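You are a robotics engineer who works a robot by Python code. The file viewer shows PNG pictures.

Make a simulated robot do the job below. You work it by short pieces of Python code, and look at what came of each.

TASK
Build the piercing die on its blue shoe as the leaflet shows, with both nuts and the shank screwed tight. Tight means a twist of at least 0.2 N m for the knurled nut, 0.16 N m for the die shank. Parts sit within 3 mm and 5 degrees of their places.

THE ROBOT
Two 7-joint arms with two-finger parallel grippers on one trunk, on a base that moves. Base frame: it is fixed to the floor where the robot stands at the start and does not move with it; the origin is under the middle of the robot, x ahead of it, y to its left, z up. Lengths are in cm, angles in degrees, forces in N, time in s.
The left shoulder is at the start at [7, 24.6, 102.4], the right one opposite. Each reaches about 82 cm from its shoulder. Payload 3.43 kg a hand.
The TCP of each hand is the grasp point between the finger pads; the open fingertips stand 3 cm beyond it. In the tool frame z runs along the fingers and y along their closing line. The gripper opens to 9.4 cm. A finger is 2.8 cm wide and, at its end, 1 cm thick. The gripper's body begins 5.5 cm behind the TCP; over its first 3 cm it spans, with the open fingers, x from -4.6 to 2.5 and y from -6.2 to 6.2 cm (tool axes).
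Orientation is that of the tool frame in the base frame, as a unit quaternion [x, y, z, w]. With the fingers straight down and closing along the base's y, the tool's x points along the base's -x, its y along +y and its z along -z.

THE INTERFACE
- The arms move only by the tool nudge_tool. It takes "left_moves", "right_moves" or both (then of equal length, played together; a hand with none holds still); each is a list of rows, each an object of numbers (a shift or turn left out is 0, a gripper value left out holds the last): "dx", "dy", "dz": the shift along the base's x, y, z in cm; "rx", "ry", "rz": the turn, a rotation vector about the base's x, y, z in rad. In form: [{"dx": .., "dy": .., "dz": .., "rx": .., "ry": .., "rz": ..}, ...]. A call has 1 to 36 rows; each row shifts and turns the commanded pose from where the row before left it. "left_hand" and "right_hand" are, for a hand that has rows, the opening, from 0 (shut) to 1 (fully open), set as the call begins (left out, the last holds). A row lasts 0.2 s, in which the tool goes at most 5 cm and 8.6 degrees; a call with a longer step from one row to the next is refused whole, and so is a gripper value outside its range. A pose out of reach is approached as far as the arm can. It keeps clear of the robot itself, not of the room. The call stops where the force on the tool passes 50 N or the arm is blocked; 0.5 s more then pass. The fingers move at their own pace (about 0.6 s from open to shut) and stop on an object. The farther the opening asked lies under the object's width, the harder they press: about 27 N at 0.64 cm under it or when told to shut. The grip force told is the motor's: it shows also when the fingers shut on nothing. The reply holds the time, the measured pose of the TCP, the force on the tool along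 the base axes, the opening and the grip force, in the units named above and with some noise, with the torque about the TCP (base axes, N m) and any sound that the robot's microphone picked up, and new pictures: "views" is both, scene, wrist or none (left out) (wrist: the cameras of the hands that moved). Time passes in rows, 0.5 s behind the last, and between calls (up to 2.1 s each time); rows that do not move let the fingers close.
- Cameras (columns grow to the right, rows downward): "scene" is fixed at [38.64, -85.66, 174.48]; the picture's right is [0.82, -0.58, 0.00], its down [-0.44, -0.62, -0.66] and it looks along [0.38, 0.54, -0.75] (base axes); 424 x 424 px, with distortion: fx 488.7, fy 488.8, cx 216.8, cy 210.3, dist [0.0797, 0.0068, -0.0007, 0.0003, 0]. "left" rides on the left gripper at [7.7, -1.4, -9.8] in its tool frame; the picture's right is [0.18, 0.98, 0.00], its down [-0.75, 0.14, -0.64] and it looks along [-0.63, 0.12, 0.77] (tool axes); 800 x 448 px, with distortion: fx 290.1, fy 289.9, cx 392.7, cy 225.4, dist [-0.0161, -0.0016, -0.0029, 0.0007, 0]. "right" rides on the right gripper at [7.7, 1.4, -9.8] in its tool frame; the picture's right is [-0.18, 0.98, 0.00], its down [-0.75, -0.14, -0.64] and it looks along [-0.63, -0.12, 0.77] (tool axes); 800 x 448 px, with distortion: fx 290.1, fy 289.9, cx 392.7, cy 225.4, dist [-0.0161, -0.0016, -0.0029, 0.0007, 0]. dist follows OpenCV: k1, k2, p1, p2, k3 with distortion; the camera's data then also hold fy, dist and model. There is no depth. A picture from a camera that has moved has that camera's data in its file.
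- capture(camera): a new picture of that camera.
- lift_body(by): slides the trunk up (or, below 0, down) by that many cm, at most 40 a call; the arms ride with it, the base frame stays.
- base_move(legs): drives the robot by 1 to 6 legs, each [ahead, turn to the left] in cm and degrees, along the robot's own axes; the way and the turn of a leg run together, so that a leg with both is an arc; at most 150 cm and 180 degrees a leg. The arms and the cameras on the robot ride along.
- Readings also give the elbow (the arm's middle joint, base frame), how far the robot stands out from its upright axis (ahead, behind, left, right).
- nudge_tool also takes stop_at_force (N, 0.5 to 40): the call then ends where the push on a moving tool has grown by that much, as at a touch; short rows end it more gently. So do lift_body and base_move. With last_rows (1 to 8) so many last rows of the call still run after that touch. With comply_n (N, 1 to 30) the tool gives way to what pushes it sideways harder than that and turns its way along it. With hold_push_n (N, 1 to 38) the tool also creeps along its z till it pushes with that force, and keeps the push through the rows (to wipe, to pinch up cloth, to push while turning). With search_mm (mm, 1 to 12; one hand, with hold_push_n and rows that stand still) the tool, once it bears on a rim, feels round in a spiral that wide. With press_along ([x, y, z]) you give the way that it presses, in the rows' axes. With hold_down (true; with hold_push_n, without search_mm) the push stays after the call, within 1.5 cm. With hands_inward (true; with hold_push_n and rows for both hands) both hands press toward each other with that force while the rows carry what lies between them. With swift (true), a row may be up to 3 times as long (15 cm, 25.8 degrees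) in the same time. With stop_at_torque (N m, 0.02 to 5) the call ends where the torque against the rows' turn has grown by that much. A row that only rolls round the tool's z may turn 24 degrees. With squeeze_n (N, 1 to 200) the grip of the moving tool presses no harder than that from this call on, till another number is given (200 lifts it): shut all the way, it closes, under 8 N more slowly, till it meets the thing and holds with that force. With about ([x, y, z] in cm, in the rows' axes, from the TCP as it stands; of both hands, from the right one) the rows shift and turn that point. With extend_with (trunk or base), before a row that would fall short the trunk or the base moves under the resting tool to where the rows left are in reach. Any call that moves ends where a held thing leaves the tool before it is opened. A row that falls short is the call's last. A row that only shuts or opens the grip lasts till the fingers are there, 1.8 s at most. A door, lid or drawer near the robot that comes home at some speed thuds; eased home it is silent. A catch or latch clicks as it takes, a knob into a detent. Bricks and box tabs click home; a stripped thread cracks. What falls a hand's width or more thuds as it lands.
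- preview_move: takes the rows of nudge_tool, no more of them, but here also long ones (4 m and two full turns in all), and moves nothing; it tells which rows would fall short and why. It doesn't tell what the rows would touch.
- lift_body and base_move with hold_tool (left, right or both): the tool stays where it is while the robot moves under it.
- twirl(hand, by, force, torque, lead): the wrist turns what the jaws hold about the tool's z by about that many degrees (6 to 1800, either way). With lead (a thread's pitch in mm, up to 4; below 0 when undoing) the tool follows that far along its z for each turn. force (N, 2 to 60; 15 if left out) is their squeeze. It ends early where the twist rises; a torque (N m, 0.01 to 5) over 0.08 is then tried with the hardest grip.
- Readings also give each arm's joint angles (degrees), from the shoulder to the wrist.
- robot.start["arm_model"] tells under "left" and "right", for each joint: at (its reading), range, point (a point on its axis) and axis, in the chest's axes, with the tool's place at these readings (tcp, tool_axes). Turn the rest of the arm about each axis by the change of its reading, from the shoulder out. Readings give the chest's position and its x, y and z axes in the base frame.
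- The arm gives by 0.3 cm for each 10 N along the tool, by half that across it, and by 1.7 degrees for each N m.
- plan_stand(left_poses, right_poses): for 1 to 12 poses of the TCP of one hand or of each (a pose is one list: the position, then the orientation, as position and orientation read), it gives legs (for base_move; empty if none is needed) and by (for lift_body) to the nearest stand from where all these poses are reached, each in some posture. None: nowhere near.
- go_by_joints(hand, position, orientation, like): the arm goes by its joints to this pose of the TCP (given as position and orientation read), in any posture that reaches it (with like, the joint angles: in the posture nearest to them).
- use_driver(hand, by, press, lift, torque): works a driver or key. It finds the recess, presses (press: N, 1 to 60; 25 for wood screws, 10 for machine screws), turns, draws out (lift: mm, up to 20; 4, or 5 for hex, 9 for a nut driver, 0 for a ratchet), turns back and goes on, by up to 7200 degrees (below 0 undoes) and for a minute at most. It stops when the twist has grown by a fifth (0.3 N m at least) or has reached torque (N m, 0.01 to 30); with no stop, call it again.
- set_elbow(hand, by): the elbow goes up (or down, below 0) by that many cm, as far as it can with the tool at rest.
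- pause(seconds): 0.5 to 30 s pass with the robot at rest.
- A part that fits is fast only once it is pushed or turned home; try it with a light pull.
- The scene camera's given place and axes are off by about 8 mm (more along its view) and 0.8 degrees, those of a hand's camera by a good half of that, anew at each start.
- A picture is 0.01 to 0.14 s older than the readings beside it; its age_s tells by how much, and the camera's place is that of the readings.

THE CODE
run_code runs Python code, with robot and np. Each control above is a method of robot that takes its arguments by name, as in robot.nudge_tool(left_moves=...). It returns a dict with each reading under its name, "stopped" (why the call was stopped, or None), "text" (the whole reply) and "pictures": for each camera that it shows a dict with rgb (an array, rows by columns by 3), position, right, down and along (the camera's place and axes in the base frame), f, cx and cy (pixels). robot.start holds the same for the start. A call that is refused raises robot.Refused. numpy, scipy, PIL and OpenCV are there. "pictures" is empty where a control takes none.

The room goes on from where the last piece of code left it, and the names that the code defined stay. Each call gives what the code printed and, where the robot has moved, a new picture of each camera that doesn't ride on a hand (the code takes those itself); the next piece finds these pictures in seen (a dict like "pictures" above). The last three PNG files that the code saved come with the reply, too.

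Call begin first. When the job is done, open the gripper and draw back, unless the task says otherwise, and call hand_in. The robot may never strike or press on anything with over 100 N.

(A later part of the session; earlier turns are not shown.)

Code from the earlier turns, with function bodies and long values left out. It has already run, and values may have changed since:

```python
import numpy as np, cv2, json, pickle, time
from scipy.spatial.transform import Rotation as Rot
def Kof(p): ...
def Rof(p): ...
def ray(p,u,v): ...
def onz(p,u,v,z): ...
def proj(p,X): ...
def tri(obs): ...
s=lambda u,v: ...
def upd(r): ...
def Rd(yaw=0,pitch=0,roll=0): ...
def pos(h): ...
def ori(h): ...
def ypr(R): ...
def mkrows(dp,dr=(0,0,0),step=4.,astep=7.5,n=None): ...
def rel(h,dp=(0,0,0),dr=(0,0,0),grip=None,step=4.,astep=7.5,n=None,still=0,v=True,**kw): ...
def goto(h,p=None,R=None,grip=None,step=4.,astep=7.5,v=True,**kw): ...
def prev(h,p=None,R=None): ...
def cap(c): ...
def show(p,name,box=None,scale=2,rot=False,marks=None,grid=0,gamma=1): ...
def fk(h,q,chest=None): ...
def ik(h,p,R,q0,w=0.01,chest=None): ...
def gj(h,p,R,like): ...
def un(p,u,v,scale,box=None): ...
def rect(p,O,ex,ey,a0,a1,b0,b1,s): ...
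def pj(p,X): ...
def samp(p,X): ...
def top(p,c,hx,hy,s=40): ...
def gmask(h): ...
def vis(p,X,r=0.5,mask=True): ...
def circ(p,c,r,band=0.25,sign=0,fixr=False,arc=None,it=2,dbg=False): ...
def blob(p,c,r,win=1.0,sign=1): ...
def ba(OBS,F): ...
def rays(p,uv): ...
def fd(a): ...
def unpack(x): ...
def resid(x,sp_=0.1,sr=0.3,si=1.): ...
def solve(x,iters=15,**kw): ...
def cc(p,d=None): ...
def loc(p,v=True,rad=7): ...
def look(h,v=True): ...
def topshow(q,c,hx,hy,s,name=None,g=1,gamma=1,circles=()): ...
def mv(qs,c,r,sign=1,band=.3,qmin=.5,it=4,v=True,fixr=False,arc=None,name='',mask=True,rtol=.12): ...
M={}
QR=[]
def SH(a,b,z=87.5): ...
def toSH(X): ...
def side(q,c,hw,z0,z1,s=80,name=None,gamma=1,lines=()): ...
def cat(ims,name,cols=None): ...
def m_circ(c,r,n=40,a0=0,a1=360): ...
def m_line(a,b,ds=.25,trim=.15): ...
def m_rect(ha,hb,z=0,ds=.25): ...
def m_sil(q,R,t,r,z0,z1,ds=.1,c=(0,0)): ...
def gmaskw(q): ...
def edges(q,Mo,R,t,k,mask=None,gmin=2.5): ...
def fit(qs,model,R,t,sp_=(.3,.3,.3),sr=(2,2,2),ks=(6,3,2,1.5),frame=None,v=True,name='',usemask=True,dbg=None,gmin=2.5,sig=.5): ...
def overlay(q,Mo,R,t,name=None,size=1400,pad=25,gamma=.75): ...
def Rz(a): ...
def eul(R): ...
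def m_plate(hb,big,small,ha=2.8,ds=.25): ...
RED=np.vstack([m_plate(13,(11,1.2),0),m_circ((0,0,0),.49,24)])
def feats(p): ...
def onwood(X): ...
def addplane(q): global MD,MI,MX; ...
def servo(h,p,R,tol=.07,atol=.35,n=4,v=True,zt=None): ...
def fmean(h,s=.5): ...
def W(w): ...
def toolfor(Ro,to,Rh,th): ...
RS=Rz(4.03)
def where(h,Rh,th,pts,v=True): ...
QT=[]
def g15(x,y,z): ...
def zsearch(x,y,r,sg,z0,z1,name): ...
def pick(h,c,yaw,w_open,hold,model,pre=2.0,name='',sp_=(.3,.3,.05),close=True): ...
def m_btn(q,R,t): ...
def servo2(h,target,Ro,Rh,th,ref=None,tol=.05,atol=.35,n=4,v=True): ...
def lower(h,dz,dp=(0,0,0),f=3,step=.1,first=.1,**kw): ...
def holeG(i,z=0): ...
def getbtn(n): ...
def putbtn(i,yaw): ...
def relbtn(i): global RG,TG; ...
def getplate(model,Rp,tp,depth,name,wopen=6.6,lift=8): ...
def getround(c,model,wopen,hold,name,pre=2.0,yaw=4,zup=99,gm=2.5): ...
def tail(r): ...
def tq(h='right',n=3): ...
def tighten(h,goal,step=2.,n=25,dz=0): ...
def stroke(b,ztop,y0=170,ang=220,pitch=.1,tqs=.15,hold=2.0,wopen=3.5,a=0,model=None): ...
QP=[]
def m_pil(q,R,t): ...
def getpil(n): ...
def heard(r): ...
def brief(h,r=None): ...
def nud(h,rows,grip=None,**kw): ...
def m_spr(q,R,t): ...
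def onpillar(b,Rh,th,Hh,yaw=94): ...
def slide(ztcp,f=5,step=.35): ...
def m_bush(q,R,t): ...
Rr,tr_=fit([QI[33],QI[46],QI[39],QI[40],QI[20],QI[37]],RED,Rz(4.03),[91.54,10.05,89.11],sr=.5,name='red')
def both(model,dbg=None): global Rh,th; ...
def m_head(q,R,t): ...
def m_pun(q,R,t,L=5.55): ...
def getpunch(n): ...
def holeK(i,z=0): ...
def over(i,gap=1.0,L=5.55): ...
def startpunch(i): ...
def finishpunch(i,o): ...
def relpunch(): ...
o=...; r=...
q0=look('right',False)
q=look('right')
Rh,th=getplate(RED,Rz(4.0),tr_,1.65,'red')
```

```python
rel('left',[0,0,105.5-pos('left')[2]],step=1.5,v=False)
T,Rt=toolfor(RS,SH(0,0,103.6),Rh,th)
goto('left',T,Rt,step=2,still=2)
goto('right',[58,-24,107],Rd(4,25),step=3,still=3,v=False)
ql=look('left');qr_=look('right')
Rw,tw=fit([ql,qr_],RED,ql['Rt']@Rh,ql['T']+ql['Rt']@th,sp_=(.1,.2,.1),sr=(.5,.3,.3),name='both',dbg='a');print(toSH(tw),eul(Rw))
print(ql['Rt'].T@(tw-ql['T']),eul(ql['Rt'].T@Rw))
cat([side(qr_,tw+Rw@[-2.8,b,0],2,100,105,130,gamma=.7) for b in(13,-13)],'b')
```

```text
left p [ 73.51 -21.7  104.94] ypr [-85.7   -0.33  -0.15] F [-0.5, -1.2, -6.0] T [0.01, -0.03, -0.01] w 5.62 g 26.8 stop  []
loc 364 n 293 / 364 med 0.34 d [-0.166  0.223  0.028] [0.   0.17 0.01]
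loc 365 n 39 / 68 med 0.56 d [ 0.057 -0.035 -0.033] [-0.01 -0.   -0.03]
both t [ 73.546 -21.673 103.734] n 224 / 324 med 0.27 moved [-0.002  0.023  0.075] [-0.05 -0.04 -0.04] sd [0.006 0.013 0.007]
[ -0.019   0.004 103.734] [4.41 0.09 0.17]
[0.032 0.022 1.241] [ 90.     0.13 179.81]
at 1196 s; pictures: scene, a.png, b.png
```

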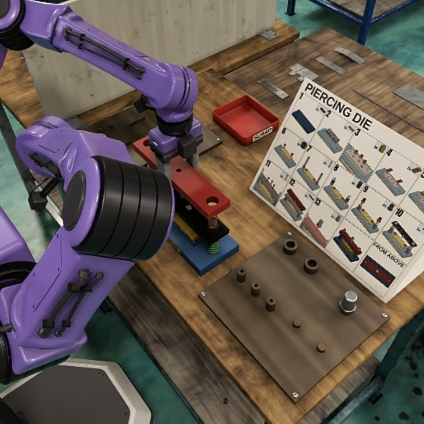

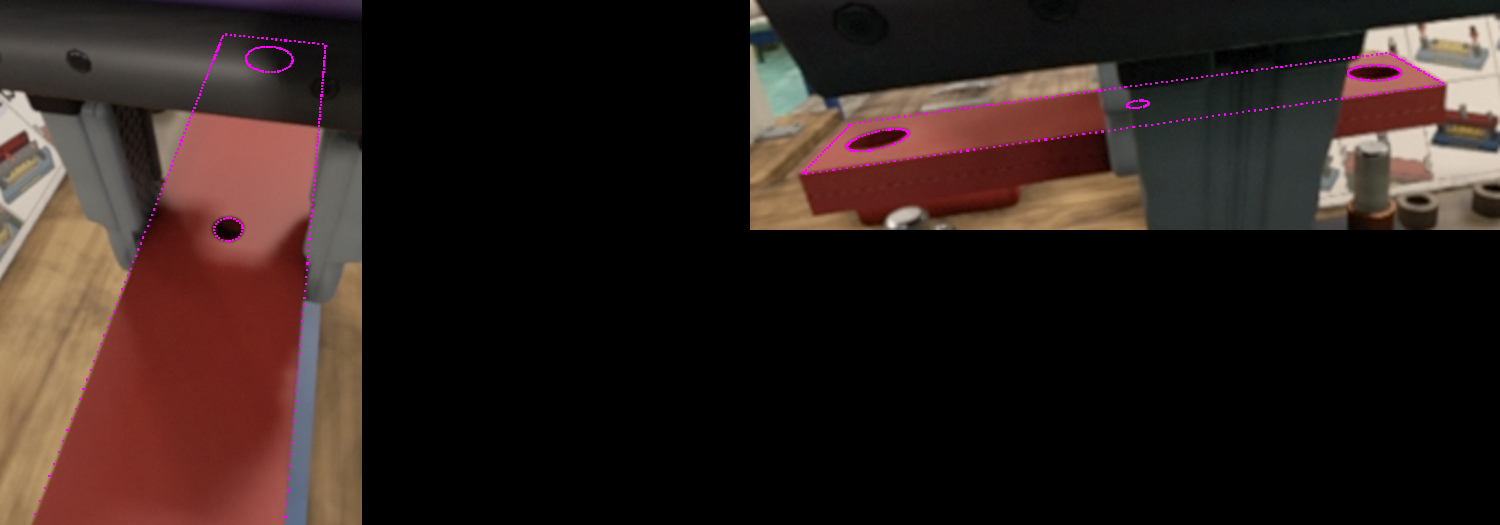

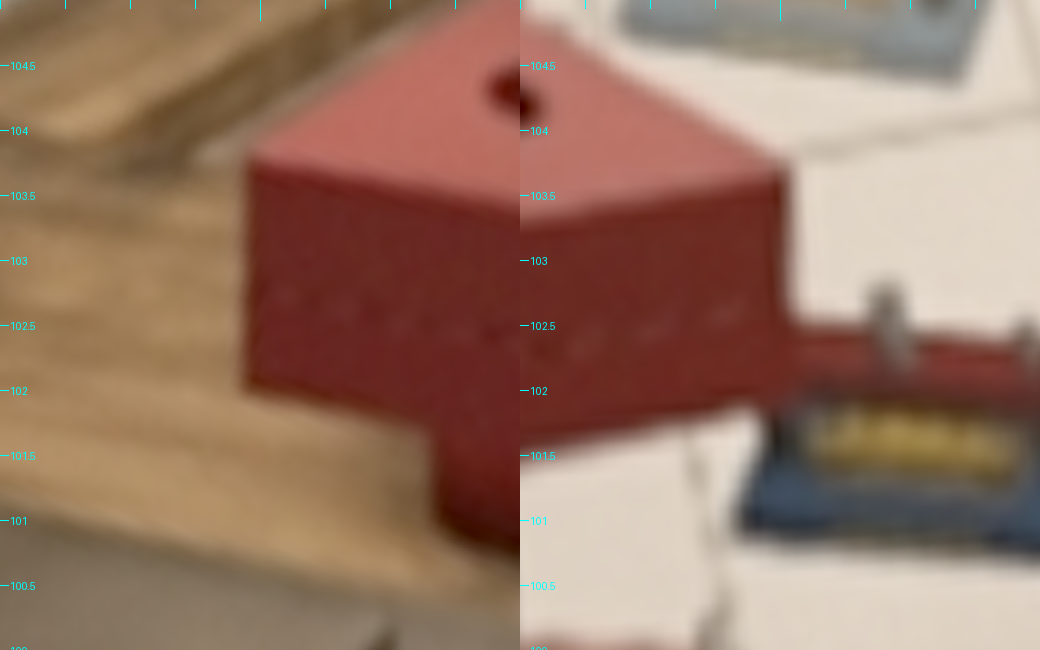

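```python
Rh=ql['Rt'].T@Rw;th=ql['Rt'].T@(tw-ql['T'])
T,Rt=toolfor(RS,SH(0,0,98.85),Rh,th);dp=T-ql['T'];dr=Rot.from_matrix(Rt@ql['Rt'].T).as_rotvec()
r=nud('left',mkrows([dp[0],dp[1],-.3],dr,n=1)+mkrows([0,0,dp[2]+.3],step=.35),stop_at_force=4);brief('left',r)
assert not r['stopped']
for i in range(5):
    ql,qr_,Rw,tw=both(RED,'a')
    dp=SH(0,0.005,98.85)-tw;dr=Rot.from_matrix(Rz(4.08)@Rw.T).as_rotvec()
    if np.linalg.norm(dp[:2])<.05 and abs(np.degrees(dr[2]))<.13 and np.degrees(np.linalg.norm(dr))<.4:break
    if i<4:rel('left',dp,dr,still=2,v=False)
print(fmean('left'))
r=nud('left',mkrows([dp[0],dp[1],-.1],dr,n=1)+mkrows([0,0,-1.1],step=.07),stop_at_force=6);brief('left',r)
ql,qr_,Rw,tw=both(RED,'a');print(fmean('left'))
```

```text
left p [ 73.51 -21.76 100.24] ypr [-86.19   0.01   0.32] F [0.1, 0.0, -7.0] T [-0.01, -0.02, 0.01] w 5.62 g 26.8 stop  []
holes [-0.077 10.978 98.933] [ -0.125 -11.022  98.997] [ 3.9  -0.25 -0.17]
holes [ 0.046 10.982 98.815] [ -0.037 -11.018  98.758] [3.82 0.1  0.15]
holes [-0.052 10.992 98.813] [  0.093 -11.008  98.865] [ 4.41 -0.15 -0.14]
holes [ 0.05  11.081 98.846] [  0.005 -10.918  98.773] [3.91 0.29 0.19]
holes [ 0.042 10.991 98.836] [ -0.038 -11.009  98.89 ] [ 3.82 -0.08 -0.14]
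(array([ 0.1,  0. , -6.9]), array([0.03, 0.01, 0.  ]))
left p [ 73.53 -21.65  98.97] ypr [-85.7  -0.    0. ] F [-0.1, -0.4, -7.4] T [-0.01, 0.01, -0.09] w 5.62 g 27.1 stop  []
holes [-0.065 10.994 97.658] [  0.06  -11.006  97.688] [ 4.35  0.15 -0.08]
(array([ 1. , -0.4, -7. ]), array([ 0.01,  0.01, -0.09]))
at 1207 s; pictures: scene, a.png
```

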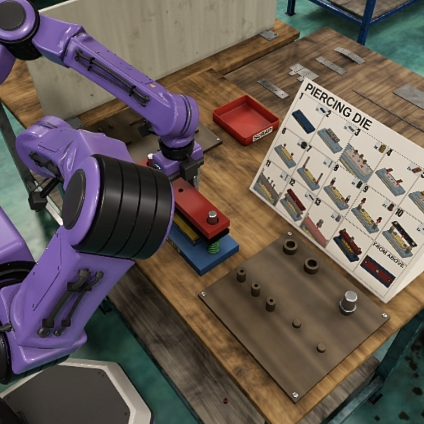

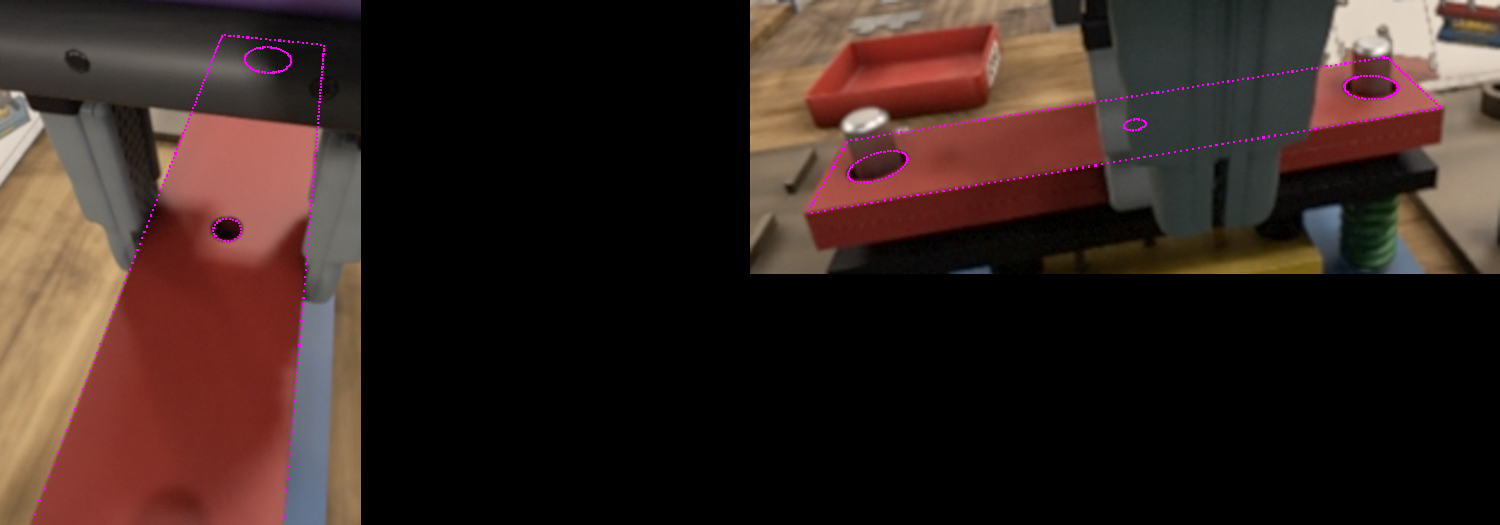

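```python
dr=Rot.from_matrix(Rz(4.1)@Rw.T).as_rotvec()
r=nud('left',mkrows([0,0,-.05],dr*.8,n=1)+mkrows([0,0,-1.6],step=.06),stop_at_force=8);brief('left',r)
ql,qr_,Rw,tw=both(RED,'a');print(fmean('left'))
```

```text
left p [ 73.54 -21.82  97.78] ypr [-85.7   -0.16   0.01] F [-0.1, 0.2, -4.2] T [0.07, 0.04, -0.07] w 5.62 g 27.3 stop stopped in row 26 (left hand): the force on the tool changed []
holes [-0.051 11.052 96.561] [  0.081 -10.948  96.506] [4.37 0.21 0.14]
(array([-0.9, -0.9, -5.2]), array([ 0.1 ,  0.08, -0.03]))
at 1213 s; pictures: scene, a.png
```

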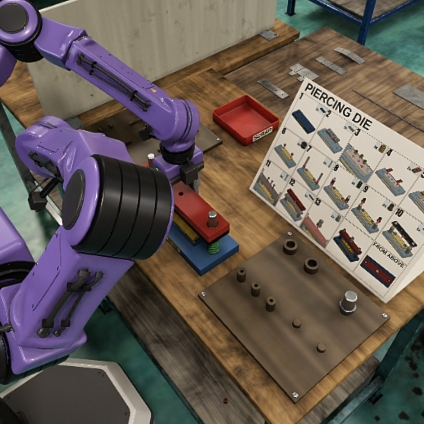

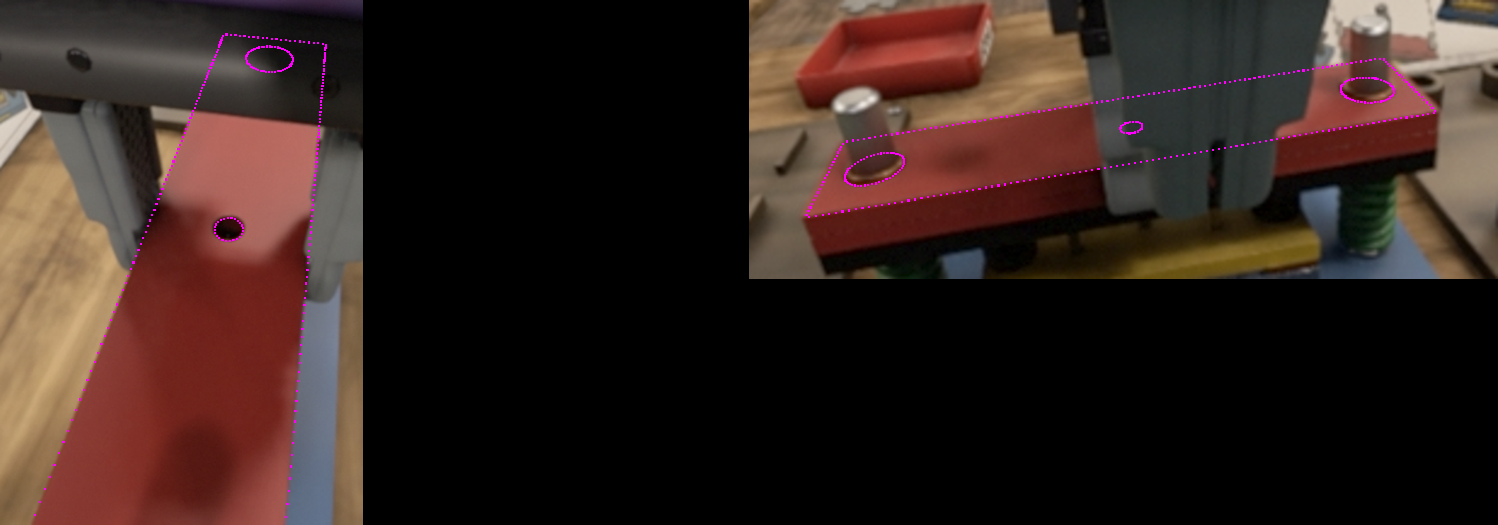

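```python
rel('left',[0,0,-.15],still=1,v=False)
rel('left',grip=W(7.5),still=3,v=False)
rel('left',[0,0,8],step=1.5,still=2,v=False)
ql=look('left');qr_=look('right')
RR_,TR_=fit([ql,qr_],RED,RS,SH(0,0,96.48),sp_=(.1,.1,.2),sr=(.5,.3,.3),name='red',dbg='a');print(toSH(TR_),eul(RR_))
goto('left',[74,4,106],Rd(-86),step=3,v=False)
goto('left',[62,-3,106],Rd(-45,10),grip=1,step=3,v=False)
goto('right',[66,-45,105],Rd(4,5),grip=1,step=3,v=False)
QSH=[]
for P_,y,pt in [([80,-59,96],4,25),([86,-53,97],-45,5),([87,-60,98],4,0)]:
    goto('right',P_,Rd(y,pt),still=3,step=3,v=False);QSH.append(look('right'))
def m_shk(q,R,t): return np.vstack([m_circ((0,0,-.12),1.24,60),m_sil(q,R,t,1.26,-3.2,-.3,.1),m_sil(q,R,t,1.56,-4.5,-3.6,.1)])
R_,tS=fit(QSH+[QR[1],QT[5],QT[4],QP[2]],m_shk,np.eye(3),M['sh'][0],sp_=(.2,.2,.1),sr=(1,1,.01),name='shank',dbg='b');print(eul(R_))
cat([side(QSH[0],tS,2.2,85,93,110,gamma=.55)],'c')
```

```text
loc 380 n 281 / 364 med 0.36 d [ 0.022  0.161 -0.058] [0.07 0.15 0.1 ]
loc 381 n 48 / 76 med 0.51 d [ 0.044  0.047 -0.085] [ 0.07 -0.03 -0.02]
red t [ 73.561 -21.59   96.538] n 380 / 512 med 0.2 moved [0.002 0.085 0.058] [0.15 0.12 0.31] sd [0.004 0.012 0.007]
[ 0.002  0.085 96.538] [4.34 0.12 0.15]
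loc 382 n 47 / 70 med 0.5 d [-0.065  0.105  0.008] [0.01 0.01 0.03]
loc 383 n 4 / 15 med 1.06 d [ 0.015  0.006 -0.029] [-0.05  0.03  0.02]
loc 384 n 13 / 30 med 0.74 d [-0.037  0.092  0.037] [ 0.02 -0.01  0.03]
shank t [ 88.268 -59.714  91.769] n 521 / 889 med 0.5 moved [-0.015  0.037 -0.009] [ 0.34 -0.27  0.  ] sd [0.008 0.006 0.01 ]
[-0.   -0.27  0.34]
at 1231 s; pictures: scene, a.png, b.png, c.png
```

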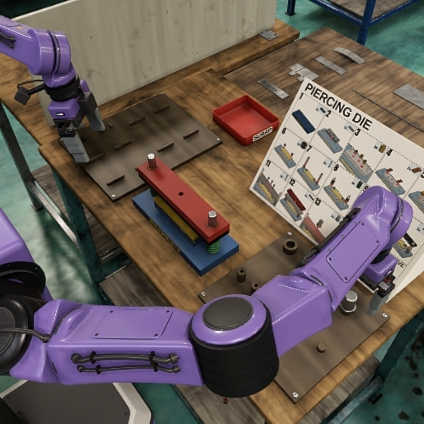

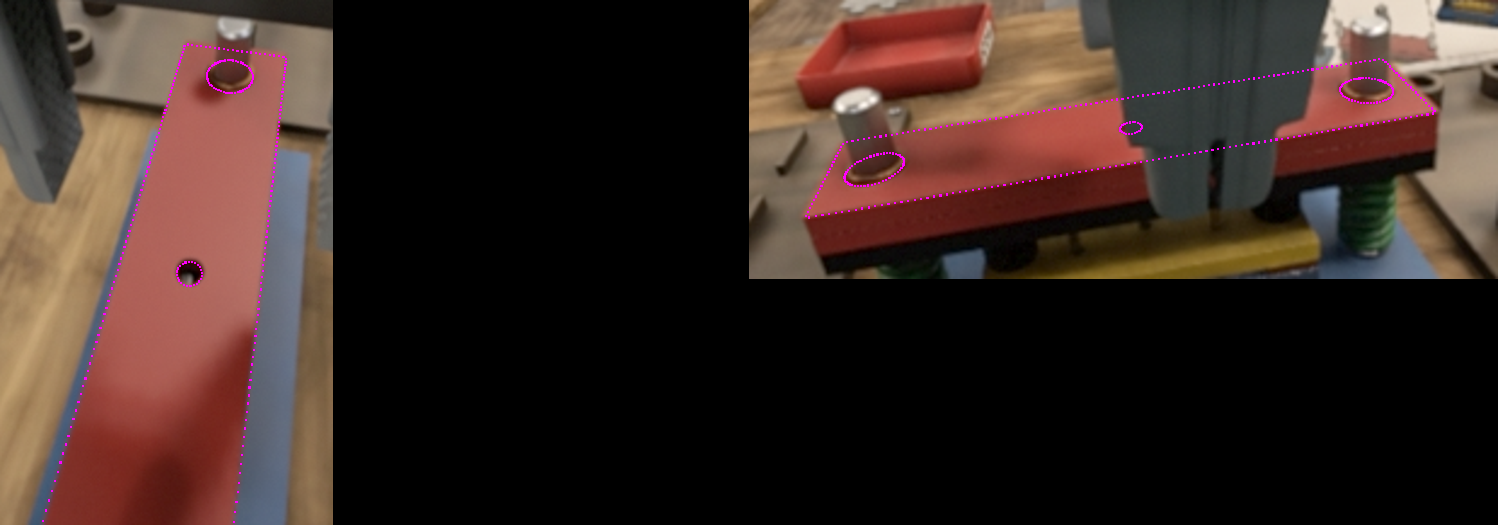

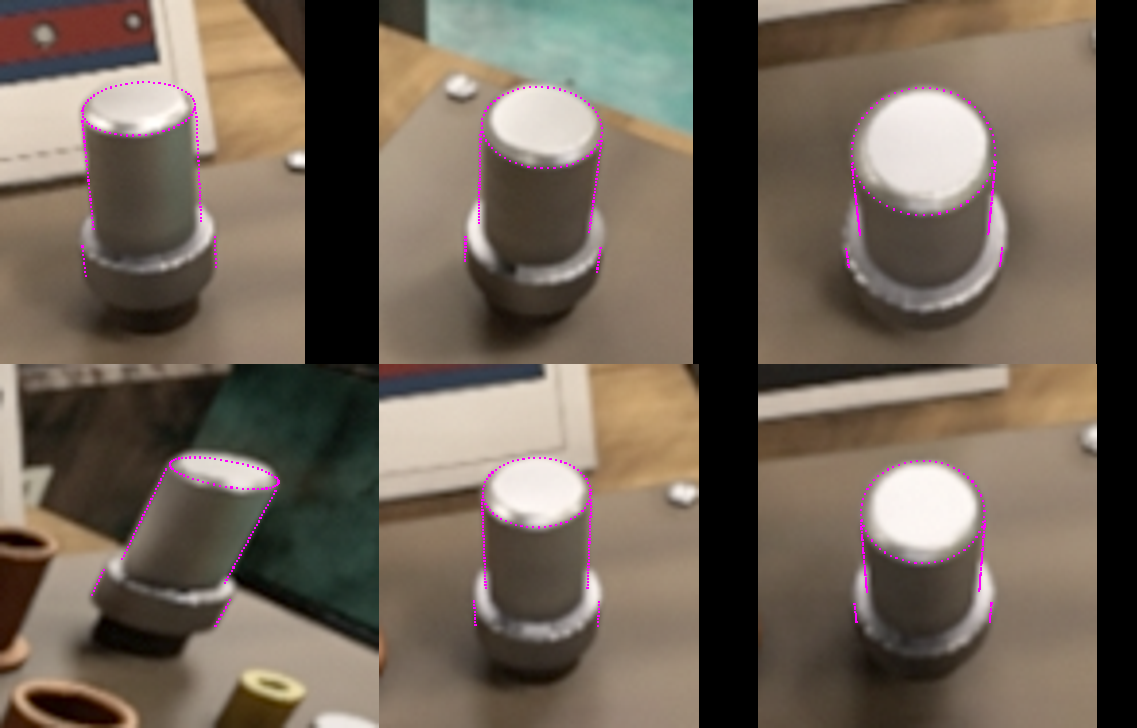

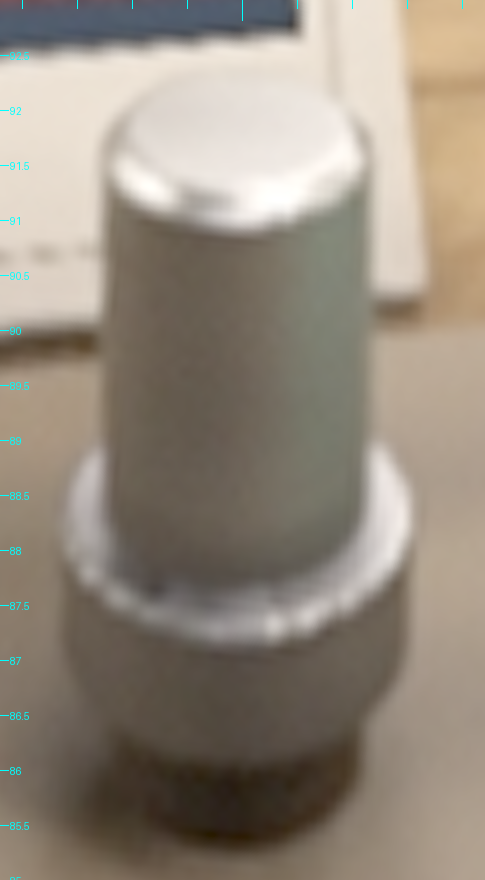

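```python
def m_shk(q,R,t): return np.vstack([m_circ((0,0,-.14),1.21,60),m_sil(q,R,t,1.22,-3.2,-.3,.1),m_circ((0,0,-3.5),1.56,60)])
R_,tS=fit(QSH+[QR[1],QT[5],QT[4],QP[2]],m_shk,np.eye(3),tS,sp_=(.2,.2,.05),sr=.01,name='shank')
Rh,th=getround(tS,m_shk,3.6,.5,'shank',pre=1.5,zup=98)
r=rel('right',[0,0,1.6],step=.2,stop_at_force=8,v=False);assert not r['stopped']
rel('right',[0,0,5],step=1.5,still=2)
q=look('right',False);Rh,th=fit(q,m_shk,Rh,th,sp_=(.1,.03,.03),sr=(.3,.5,.01),frame='tool',name='inhand',dbg='a');print(eul(Rh))
goto('right',[84,-54,109],step=3,v=False)
T,Rt=toolfor(Rz(4),TR_+[0,0,5.6+1.0],Rh,th)
goto('right',[T[0],T[1],109],Rt,step=3,v=False);goto('right',T,Rt,step=2,still=2,v=False)
goto('left',[61,-8,102],Rd(-45,26),step=3,still=3,v=False)
q=look('right');ql=look('left');tw=q['T']+q['Rt']@th;print(toSH(tw))
cat([side(ql,tw,2.2,95.5,103.5,110,gamma=.6,lines=(-.48,.48))],'b')
```

```text
shank t [ 88.228 -59.693  91.823] n 760 / 1117 med 0.39 moved [-0.04   0.021  0.054] [-0. -0. -0.] sd [0.005 0.003 0.007]
shank t [ 88.229 -59.653  91.831] n 115 / 168 med 0.4 moved [0.002 0.04  0.008] [-0. -0. -0.] sd [0.013 0.005 0.027]
right p [ 88.3  -59.65  92.41] ypr [ 4.01  0.34 -0.24] F [1.4, 0.4, 0.0] T [0.04, -0.01, 0.0] w 3.6 g 0.1 stop  []
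shank t [ 88.216 -59.697  91.829] n 101 / 162 med 0.35 moved [-0.014 -0.044 -0.002] [ 0. -0. -0.] sd [0.015 0.004 0.022]
in tool [ 0.014 -0.042  0.559]
right p [ 88.26 -59.61  92.4 ] ypr [ 4.36  0.33 -0.24] F [-0.6, -0.7, 0.4] T [0.03, 0.02, -0.02] w 2.42 g 27.3 stop  []
gripped t [-0.04   0.022  0.562] n 36 / 71 med 0.59 moved [ 0.055  0.003 -0.003] [ 0. -0. -0.] sd [0.013 0.01  0.019]
right p [ 88.28 -59.73  99.02] ypr [ 4.13  0.34 -0.24] F [0.6, -0.6, -2.1] T [-0.02, 0.0, -0.02] w 2.42 g 27.0 stop  []
inhand t [-0.064  0.012  0.557] n 39 / 66 med 0.46 moved [ 0.023 -0.011  0.005] [ 0.03  0.21 -0.  ] sd [0.018 0.014 0.027]
[-179.85   -0.38 -179.8 ]
loc 389 n 94 / 128 med 0.41 d [ 0.096 -0.02   0.036] [-0.08 -0.02 -0.08]
loc 390 n 42 / 64 med 0.46 d [-0.036  0.154 -0.038] [-0.    0.03 -0.02]
[ -0.076   0.113 103.203]
at 1247 s; pictures: scene, a.png, b.png
```

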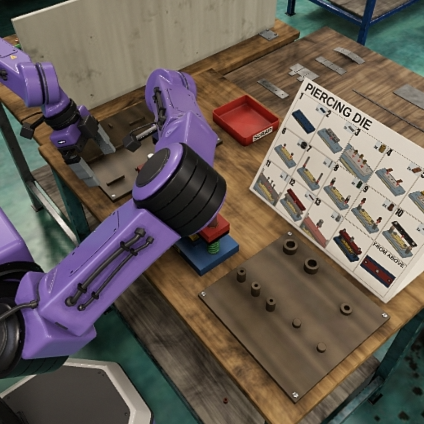

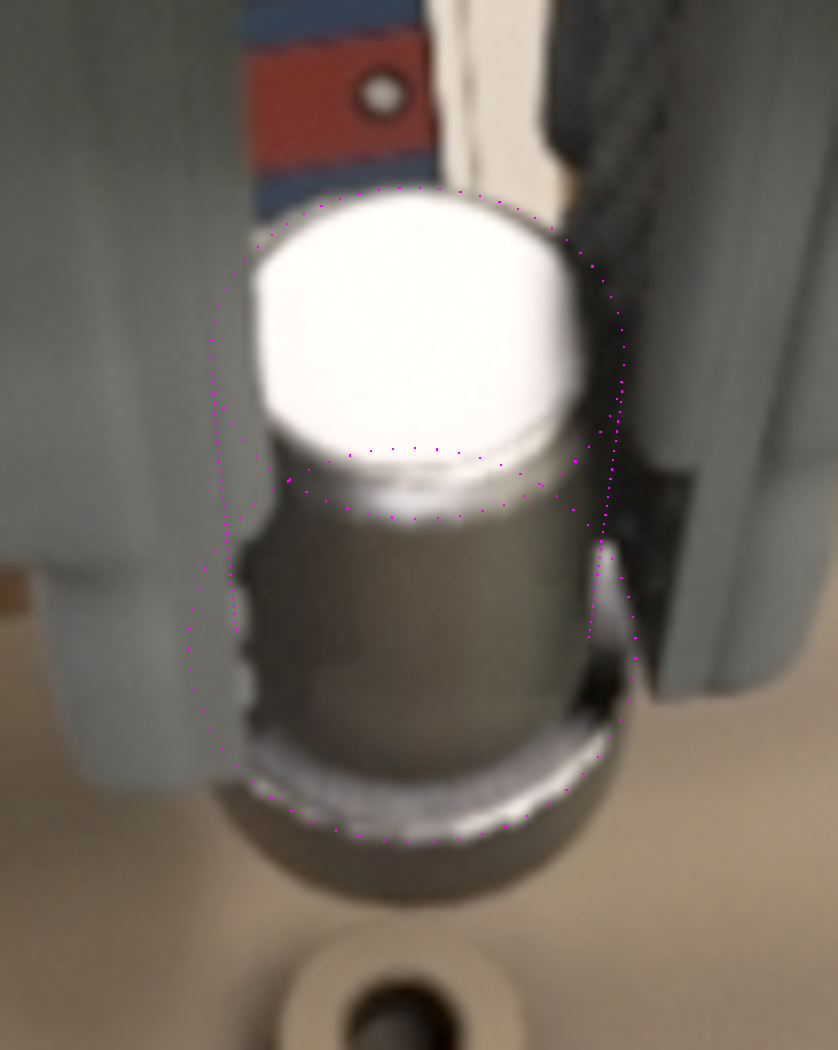

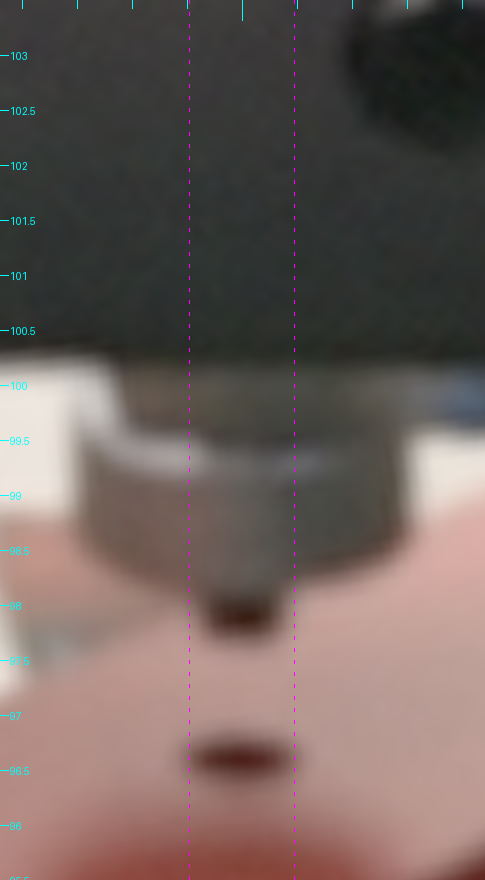

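```python
goto('left',[58,-3,103],Rd(-45,26),step=3,v=False)
Rh=Rd(0).T
T,Rt=toolfor(Rz(124),TR_+[0,0,5.4+.8],Rh,th);goto('right',T,Rt,still=2,v=False)
q,dp=servo2('right',TR_+[0,0,5.4+.2],Rz(124),Rh,th,ref=(RED,RR_,TR_),n=5,atol=.35)
r=lower('right',1.1,dp,f=3.5,step=.06)
q,o=where('right',Rh,th,[(0,0,0)]);print(toSH(TR_),fmean('right'))
ql=look('left',False);cat([side(ql,TR_,2.2,95.5,103.5,110,gamma=.6,lines=(-.4,.4))],'a')
```

```text
servo 3 err [ 0.027 -0.018  0.034] [-0.08  0.06  0.18] bias [-0.014  0.001 -0.   ]
right p [ 73.53 -21.66 102.24] ypr [123.79  -0.05   0.1 ] F [-1.3, 0.0, -3.1] T [0.03, 0.08, -0.01] w 2.43 g 26.8 stop stopped in row 7 (right hand): the force on the tool changed []
where [  0.016   0.068 101.785] [123.78  -0.06   0.05]
[ 0.002  0.085 96.538] (array([-1.3, -0.1, -3.5]), array([0.01, 0.06, 0.  ]))
at 1255 s; pictures: scene, a.png
```

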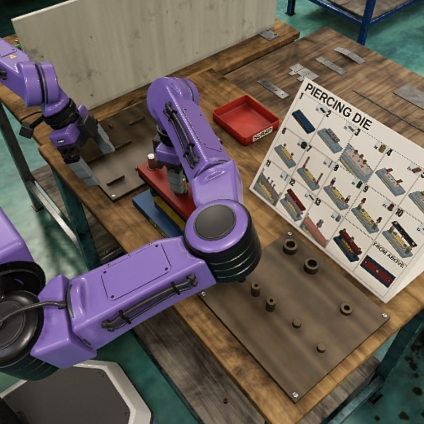

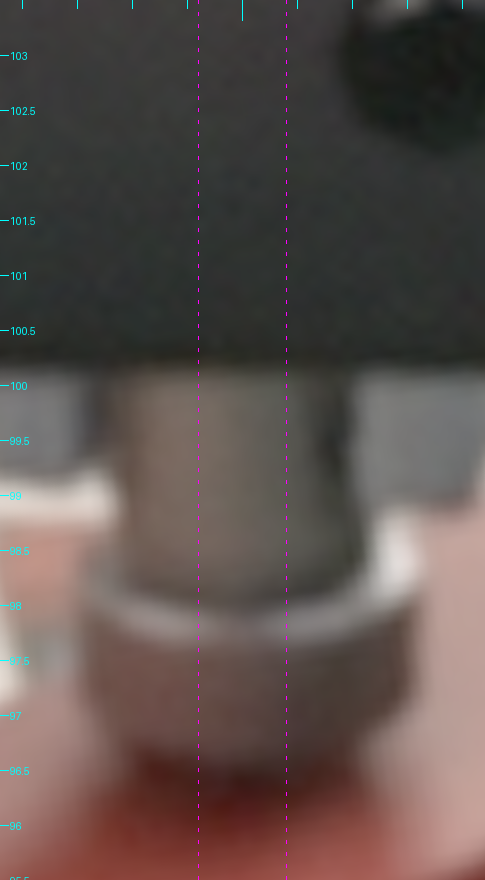

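```python
import inspect
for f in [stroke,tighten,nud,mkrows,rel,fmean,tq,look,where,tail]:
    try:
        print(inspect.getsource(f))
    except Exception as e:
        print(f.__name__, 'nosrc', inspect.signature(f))
print(pos('right'),ypr(ori('right')) if True else None)
```

```text
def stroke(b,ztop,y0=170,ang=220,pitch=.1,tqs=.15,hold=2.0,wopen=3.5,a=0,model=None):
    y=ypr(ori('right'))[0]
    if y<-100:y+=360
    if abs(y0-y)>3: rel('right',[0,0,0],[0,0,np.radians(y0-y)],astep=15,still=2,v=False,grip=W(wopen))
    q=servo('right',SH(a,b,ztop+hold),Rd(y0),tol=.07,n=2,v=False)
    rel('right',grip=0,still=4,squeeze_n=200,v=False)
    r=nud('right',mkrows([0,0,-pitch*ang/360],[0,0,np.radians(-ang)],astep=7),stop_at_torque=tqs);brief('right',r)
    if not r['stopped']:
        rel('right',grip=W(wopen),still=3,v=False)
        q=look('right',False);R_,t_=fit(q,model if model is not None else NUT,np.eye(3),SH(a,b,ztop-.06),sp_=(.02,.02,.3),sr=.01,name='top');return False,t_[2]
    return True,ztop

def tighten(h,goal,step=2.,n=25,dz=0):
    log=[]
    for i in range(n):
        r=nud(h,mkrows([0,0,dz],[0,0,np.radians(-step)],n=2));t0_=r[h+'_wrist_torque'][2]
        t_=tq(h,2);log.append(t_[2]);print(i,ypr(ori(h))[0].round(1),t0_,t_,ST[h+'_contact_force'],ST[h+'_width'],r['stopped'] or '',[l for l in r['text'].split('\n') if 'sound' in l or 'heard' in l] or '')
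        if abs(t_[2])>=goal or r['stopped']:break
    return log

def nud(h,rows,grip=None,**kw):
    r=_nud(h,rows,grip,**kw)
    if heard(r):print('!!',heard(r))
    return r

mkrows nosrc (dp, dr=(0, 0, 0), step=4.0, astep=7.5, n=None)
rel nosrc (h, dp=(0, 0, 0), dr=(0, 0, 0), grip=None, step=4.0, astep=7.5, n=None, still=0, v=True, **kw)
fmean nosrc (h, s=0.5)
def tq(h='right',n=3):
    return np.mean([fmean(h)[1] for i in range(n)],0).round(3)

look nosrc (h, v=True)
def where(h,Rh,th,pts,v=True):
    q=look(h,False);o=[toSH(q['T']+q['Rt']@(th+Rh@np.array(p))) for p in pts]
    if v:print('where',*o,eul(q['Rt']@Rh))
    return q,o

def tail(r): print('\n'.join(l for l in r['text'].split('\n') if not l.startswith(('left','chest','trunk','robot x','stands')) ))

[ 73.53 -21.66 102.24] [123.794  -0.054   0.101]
at 1255 s; pictures: none, as the robot has not moved
```

```python
print(fmean('right'))
r=nud('right',[{'dx':0}]*2+mkrows([0,0,0],[0,0,np.radians(-180)],astep=8),hold_push_n=4,stop_at_torque=.15)
tail(r)
q,o=where('right',Rh,th,[[0,0,0],[0,0,-5.4]])
print(fmean('right'))
```

```text
(array([ 0.3, -0.7, -1.9]), array([-0.01,  0.08,  0.03]))
time: 1261.4
right_position: [73.46, -21.69, 102.29]
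right_orientation: [0.47, 0.883, 0.001, 0.001]
right_contact_force: [0.3, -0.5, 1.0]
right_wrist_torque: [0.0, 0.01, 0.03]
right_width: 2.43
right_finger_force: 27.0
right_joint angles: [145.4, 0.1, 37.2, 96.2, -5.8, -67.2, 123.6]
right_elbow: [53.36, -43.49, 137.24]
right joints allow a turn about the tool's z of: [70.0, -360.0]
where [ -0.01   -0.023 101.684] [-0.008 -0.02  96.284] [-55.98   0.02   0.03]
(array([ 0.3, -0.5,  0.4]), array([ 0.  ,  0.03, -0.01]))
at 1262 s; pictures: scene
```

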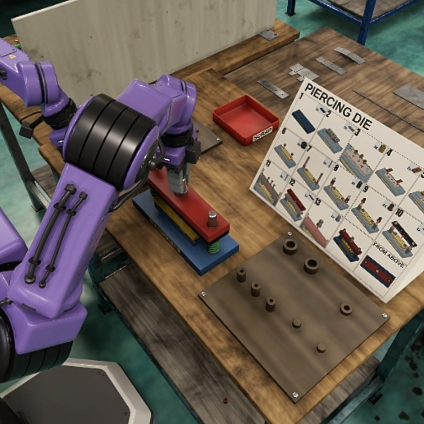

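```python
r=rel('right',[0,0,.3],step=.05,still=2,stop_at_force=8)
print(fmean('right'))
q,o=where('right',Rh,th,[[0,0,0],[0,0,-5.4]])
show(q,'a.png')
ql=look('left',False)
cat([side(ql,SH(0,0.08,0),4,94,104,60)],'b.png')
```

```text
right p [ 73.64 -21.83 102.29] ypr [-56.05   0.05   0.15] F [-0.1, 0.9, -9.7] T [0.01, -0.01, -0.03] w 2.43 g 27.4 stop  []
(array([-0.9,  0.2, -8.5]), array([-0.03, -0.01,  0.  ]))
where [  0.012  -0.075 101.671] [ 0.008 -0.074 96.271] [-56.08   0.02  -0.03]
at 1264 s; pictures: scene, a.png.png, b.png.png
```

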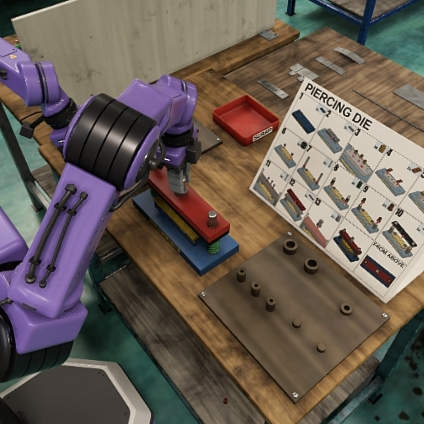

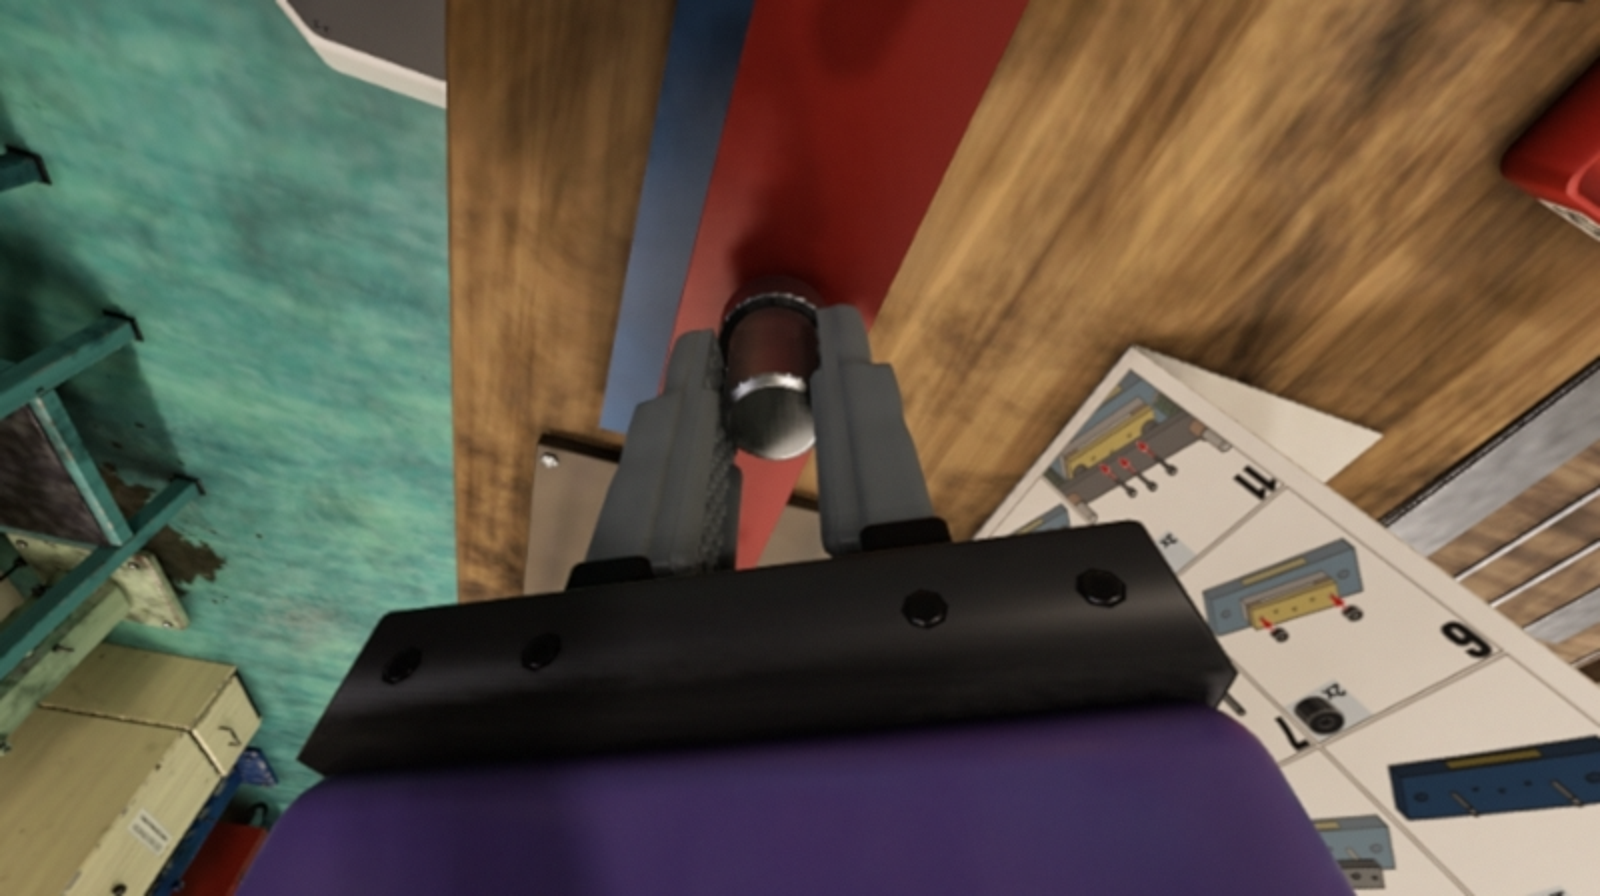

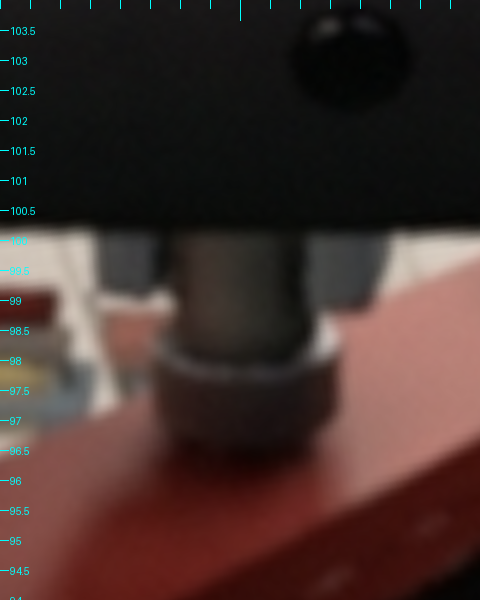

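```python
r=rel('right',[0,0,-.25],step=.05,still=2)
print(fmean('right'))
rel('right',grip=W(3.6),still=4)
q=look('right');R_,t_=fit(q,m_shk,np.eye(3),SH(0,0.085,101.7),sp_=(.1,.1,.3),sr=.01,name='top');print(toSH(t_))
ztop=t_[2]
```

```text
right p [ 73.66 -21.82 102.29] ypr [-56.05   0.05   0.15] F [-0.8, -0.6, 0.0] T [-0.02, 0.07, -0.02] w 2.43 g 26.5 stop  []
(array([-0.4, -0.5, -0.1]), array([-0.01,  0.07,  0.02]))
right p [ 73.54 -21.72 102.21] ypr [-56.05   0.05   0.15] F [-0.1, -0.4, -0.4] T [-0.01, 0.0, 0.0] w 3.63 g 0.1 stop  []
loc 400 n 427 / 528 med 0.34 d [ 0.116  0.103 -0.022] [-0.03  0.08  0.01]
top t [ 73.58  -21.637 101.807] n 125 / 168 med 0.24 moved [ 0.021 -0.046  0.107] [-0.  0.  0.] sd [0.007 0.015 0.025]
[  0.018   0.037 101.807]
at 1268 s; pictures: scene
```

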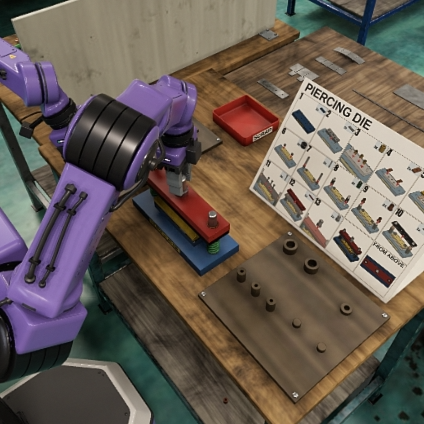

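```python
ztop=101.72
for i in range(2):
    done,ztop=stroke(0.07,ztop,y0=170,ang=220,pitch=.125,tqs=.15,hold=.55,wopen=3.6,a=0,model=m_shk)
    print(i,done,ztop)
    if done:break
```

```text
right p [ 73.54 -21.73 102.14] ypr [-49.8   -0.2    0.16] F [-2.3, -0.6, 0.1] T [-0.02, -0.03, -0.01] w 2.43 g 27.0 stop  []
top t [ 73.488 -21.636 101.713] n 137 / 172 med 0.24 moved [-0.072 -0.031  0.053] [-0.  0. -0.] sd [0.007 0.011 0.021]
0 False 101.71264832462755
right p [ 73.54 -21.81 102.18] ypr [-50.05  -0.21  -0.1 ] F [-0.7, -0.4, 0.8] T [-0.02, -0.03, -0.05] w 2.42 g 27.1 stop  []
top t [ 73.497 -21.633 101.617] n 135 / 169 med 0.25 moved [-0.064 -0.027 -0.035] [-0.  0. -0.] sd [0.007 0.011 0.021]
1 False 101.61733237031768
at 1297 s; pictures: scene
```

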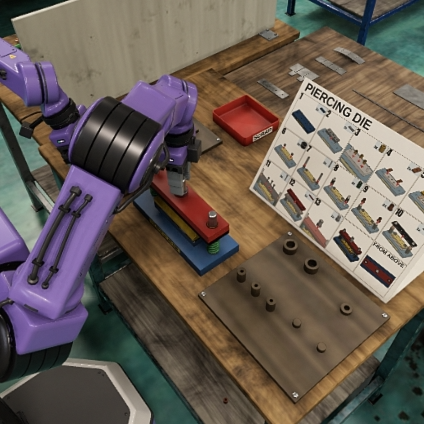

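```python
for i in range(4):
    done,ztop=stroke(0.07,ztop,y0=170,ang=220,pitch=.15,tqs=.15,hold=.55,wopen=3.6,a=0,model=m_shk)
    print(i,done,ztop)
    if done:break
ql=look('left',False)
cat([side(ql,SH(0,0.08,0),4,94,104,60)],'b')
```

```text
right p [ 73.65 -21.67 102.13] ypr [-50.31  -0.1    0.21] F [0.1, 3.5, 0.6] T [-0.01, -0.09, 0.02] w 2.42 g 26.7 stop  []
top t [ 73.509 -21.627 101.536] n 138 / 174 med 0.25 moved [-0.051 -0.022 -0.022] [-0.  0. -0.] sd [0.007 0.011 0.022]
0 False 101.53564429574249
right p [ 73.4  -21.78 102.15] ypr [-50.41   0.15  -0.05] F [-0.2, -0.5, -0.1] T [0.02, -0.03, 0.0] w 2.41 g 26.7 stop  []
top t [ 73.516 -21.627 101.448] n 144 / 172 med 0.21 moved [-0.044 -0.021 -0.027] [-0.  0. -0.] sd [0.006 0.011 0.021]
1 False 101.4484100259553
right p [ 73.56 -21.72 101.93] ypr [-50.31  -0.1   -0.05] F [-2.8, 0.6, 0.2] T [0.0, 0.1, -0.01] w 2.43 g 26.9 stop  []
top t [ 73.56  -21.616 101.387] n 127 / 169 med 0.24 moved [-0.    -0.011 -0.002] [-0.  0.  0.] sd [0.007 0.011 0.021]
2 False 101.38667418896603
right p [ 73.47 -21.69 101.88] ypr [24.13  0.02  0.11] F [-0.7, 0.3, 0.0] T [-0.03, 0.09, -0.2] w 2.43 g 26.8 stop stopped in row 23 (right hand): the torque grew by the amoun []
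3 True 101.38667418896603
at 1349 s; pictures: scene, b.png
```

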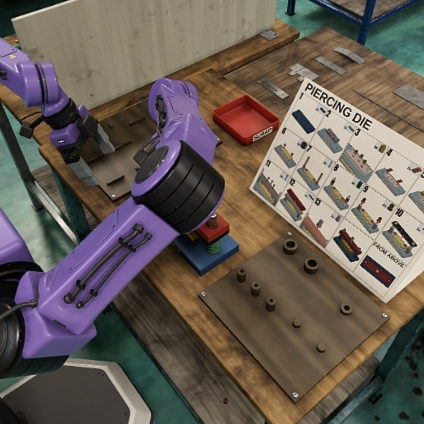

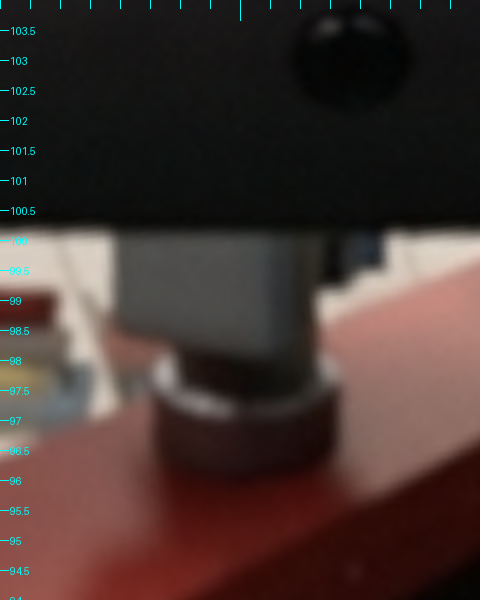

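```python
print(tq('right'))
q,o=where('right',Rh,th,[[0,0,0]])
log=tighten('right',.3,step=3,n=4)
```

```text
[-0.023  0.087 -0.2  ]
where [  0.062  -0.024 101.311] [24.57 -0.01 -0.01]
0 22.3 0.2 [-0.01   0.     0.215] [0.0, 0.2, 0.0] 2.43  
1 19.3 0.26 [-0.015  0.01   0.225] [-0.1, -0.9, 0.0] 2.41  
2 16.2 0.21 [-0.005 -0.005  0.195] [-0.5, 0.3, 0.9] 2.41  
3 13.1 0.16 [-0.02  0.02  0.14] [-0.3, 0.0, 0.1] 2.4
at 1358 s; pictures: scene
```

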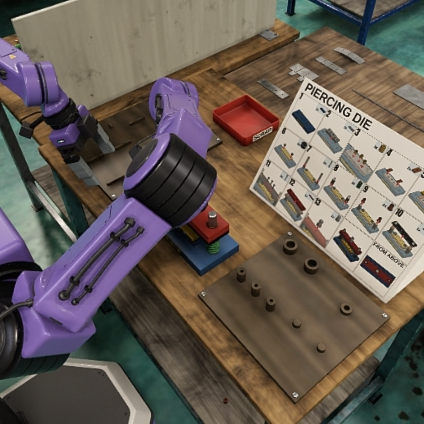

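```python
rel('right',grip=W(4.5),still=4)
q=look('right');R_,t_=fit(q,m_shk,np.eye(3),SH(0,0.085,101.3),sp_=(.1,.1,.3),sr=.01,name='top');print(toSH(t_))
show(q,'a')
rel('right',[0,0,7],still=2)
ql=look('left')
show(ql,'b')
print(pos('left'),ypr(ori('left')))
print(m_shk if len(str(m_shk))<1500 else type(m_shk))
```

```text
right p [ 73.65 -21.69 101.8 ] ypr [12.86 -0.11  0.01] F [0.7, 0.1, -0.3] T [0.03, 0.01, 0.02] w 4.51 g 0.1 stop  []
loc 419 n 51 / 66 med 0.26 d [ 0.011  0.07  -0.001] [0.03 0.03 0.01]
top t [ 73.8   -21.626 100.731] n 95 / 148 med 0.33 moved [ 0.241 -0.036 -0.569] [-0. -0. -0.] sd [0.021 0.004 0.032]
[  0.238   0.032 100.731]
right p [ 73.64 -21.63 108.96] ypr [12.86 -0.11  0.01] F [-0.1, 0.2, 0.7] T [0.0, 0.01, -0.01] w 4.51 g 0.1 stop  []
loc 420 n 44 / 63 med 0.43 d [0.03  0.1   0.018] [-0.02 -0.01 -0.04]
[ 61.35  -7.08 102.59] [-44.784  22.781   0.151]
<function m_shk at 0x7f6a189f6160>
at 1360 s; pictures: scene, a.png, b.png
```

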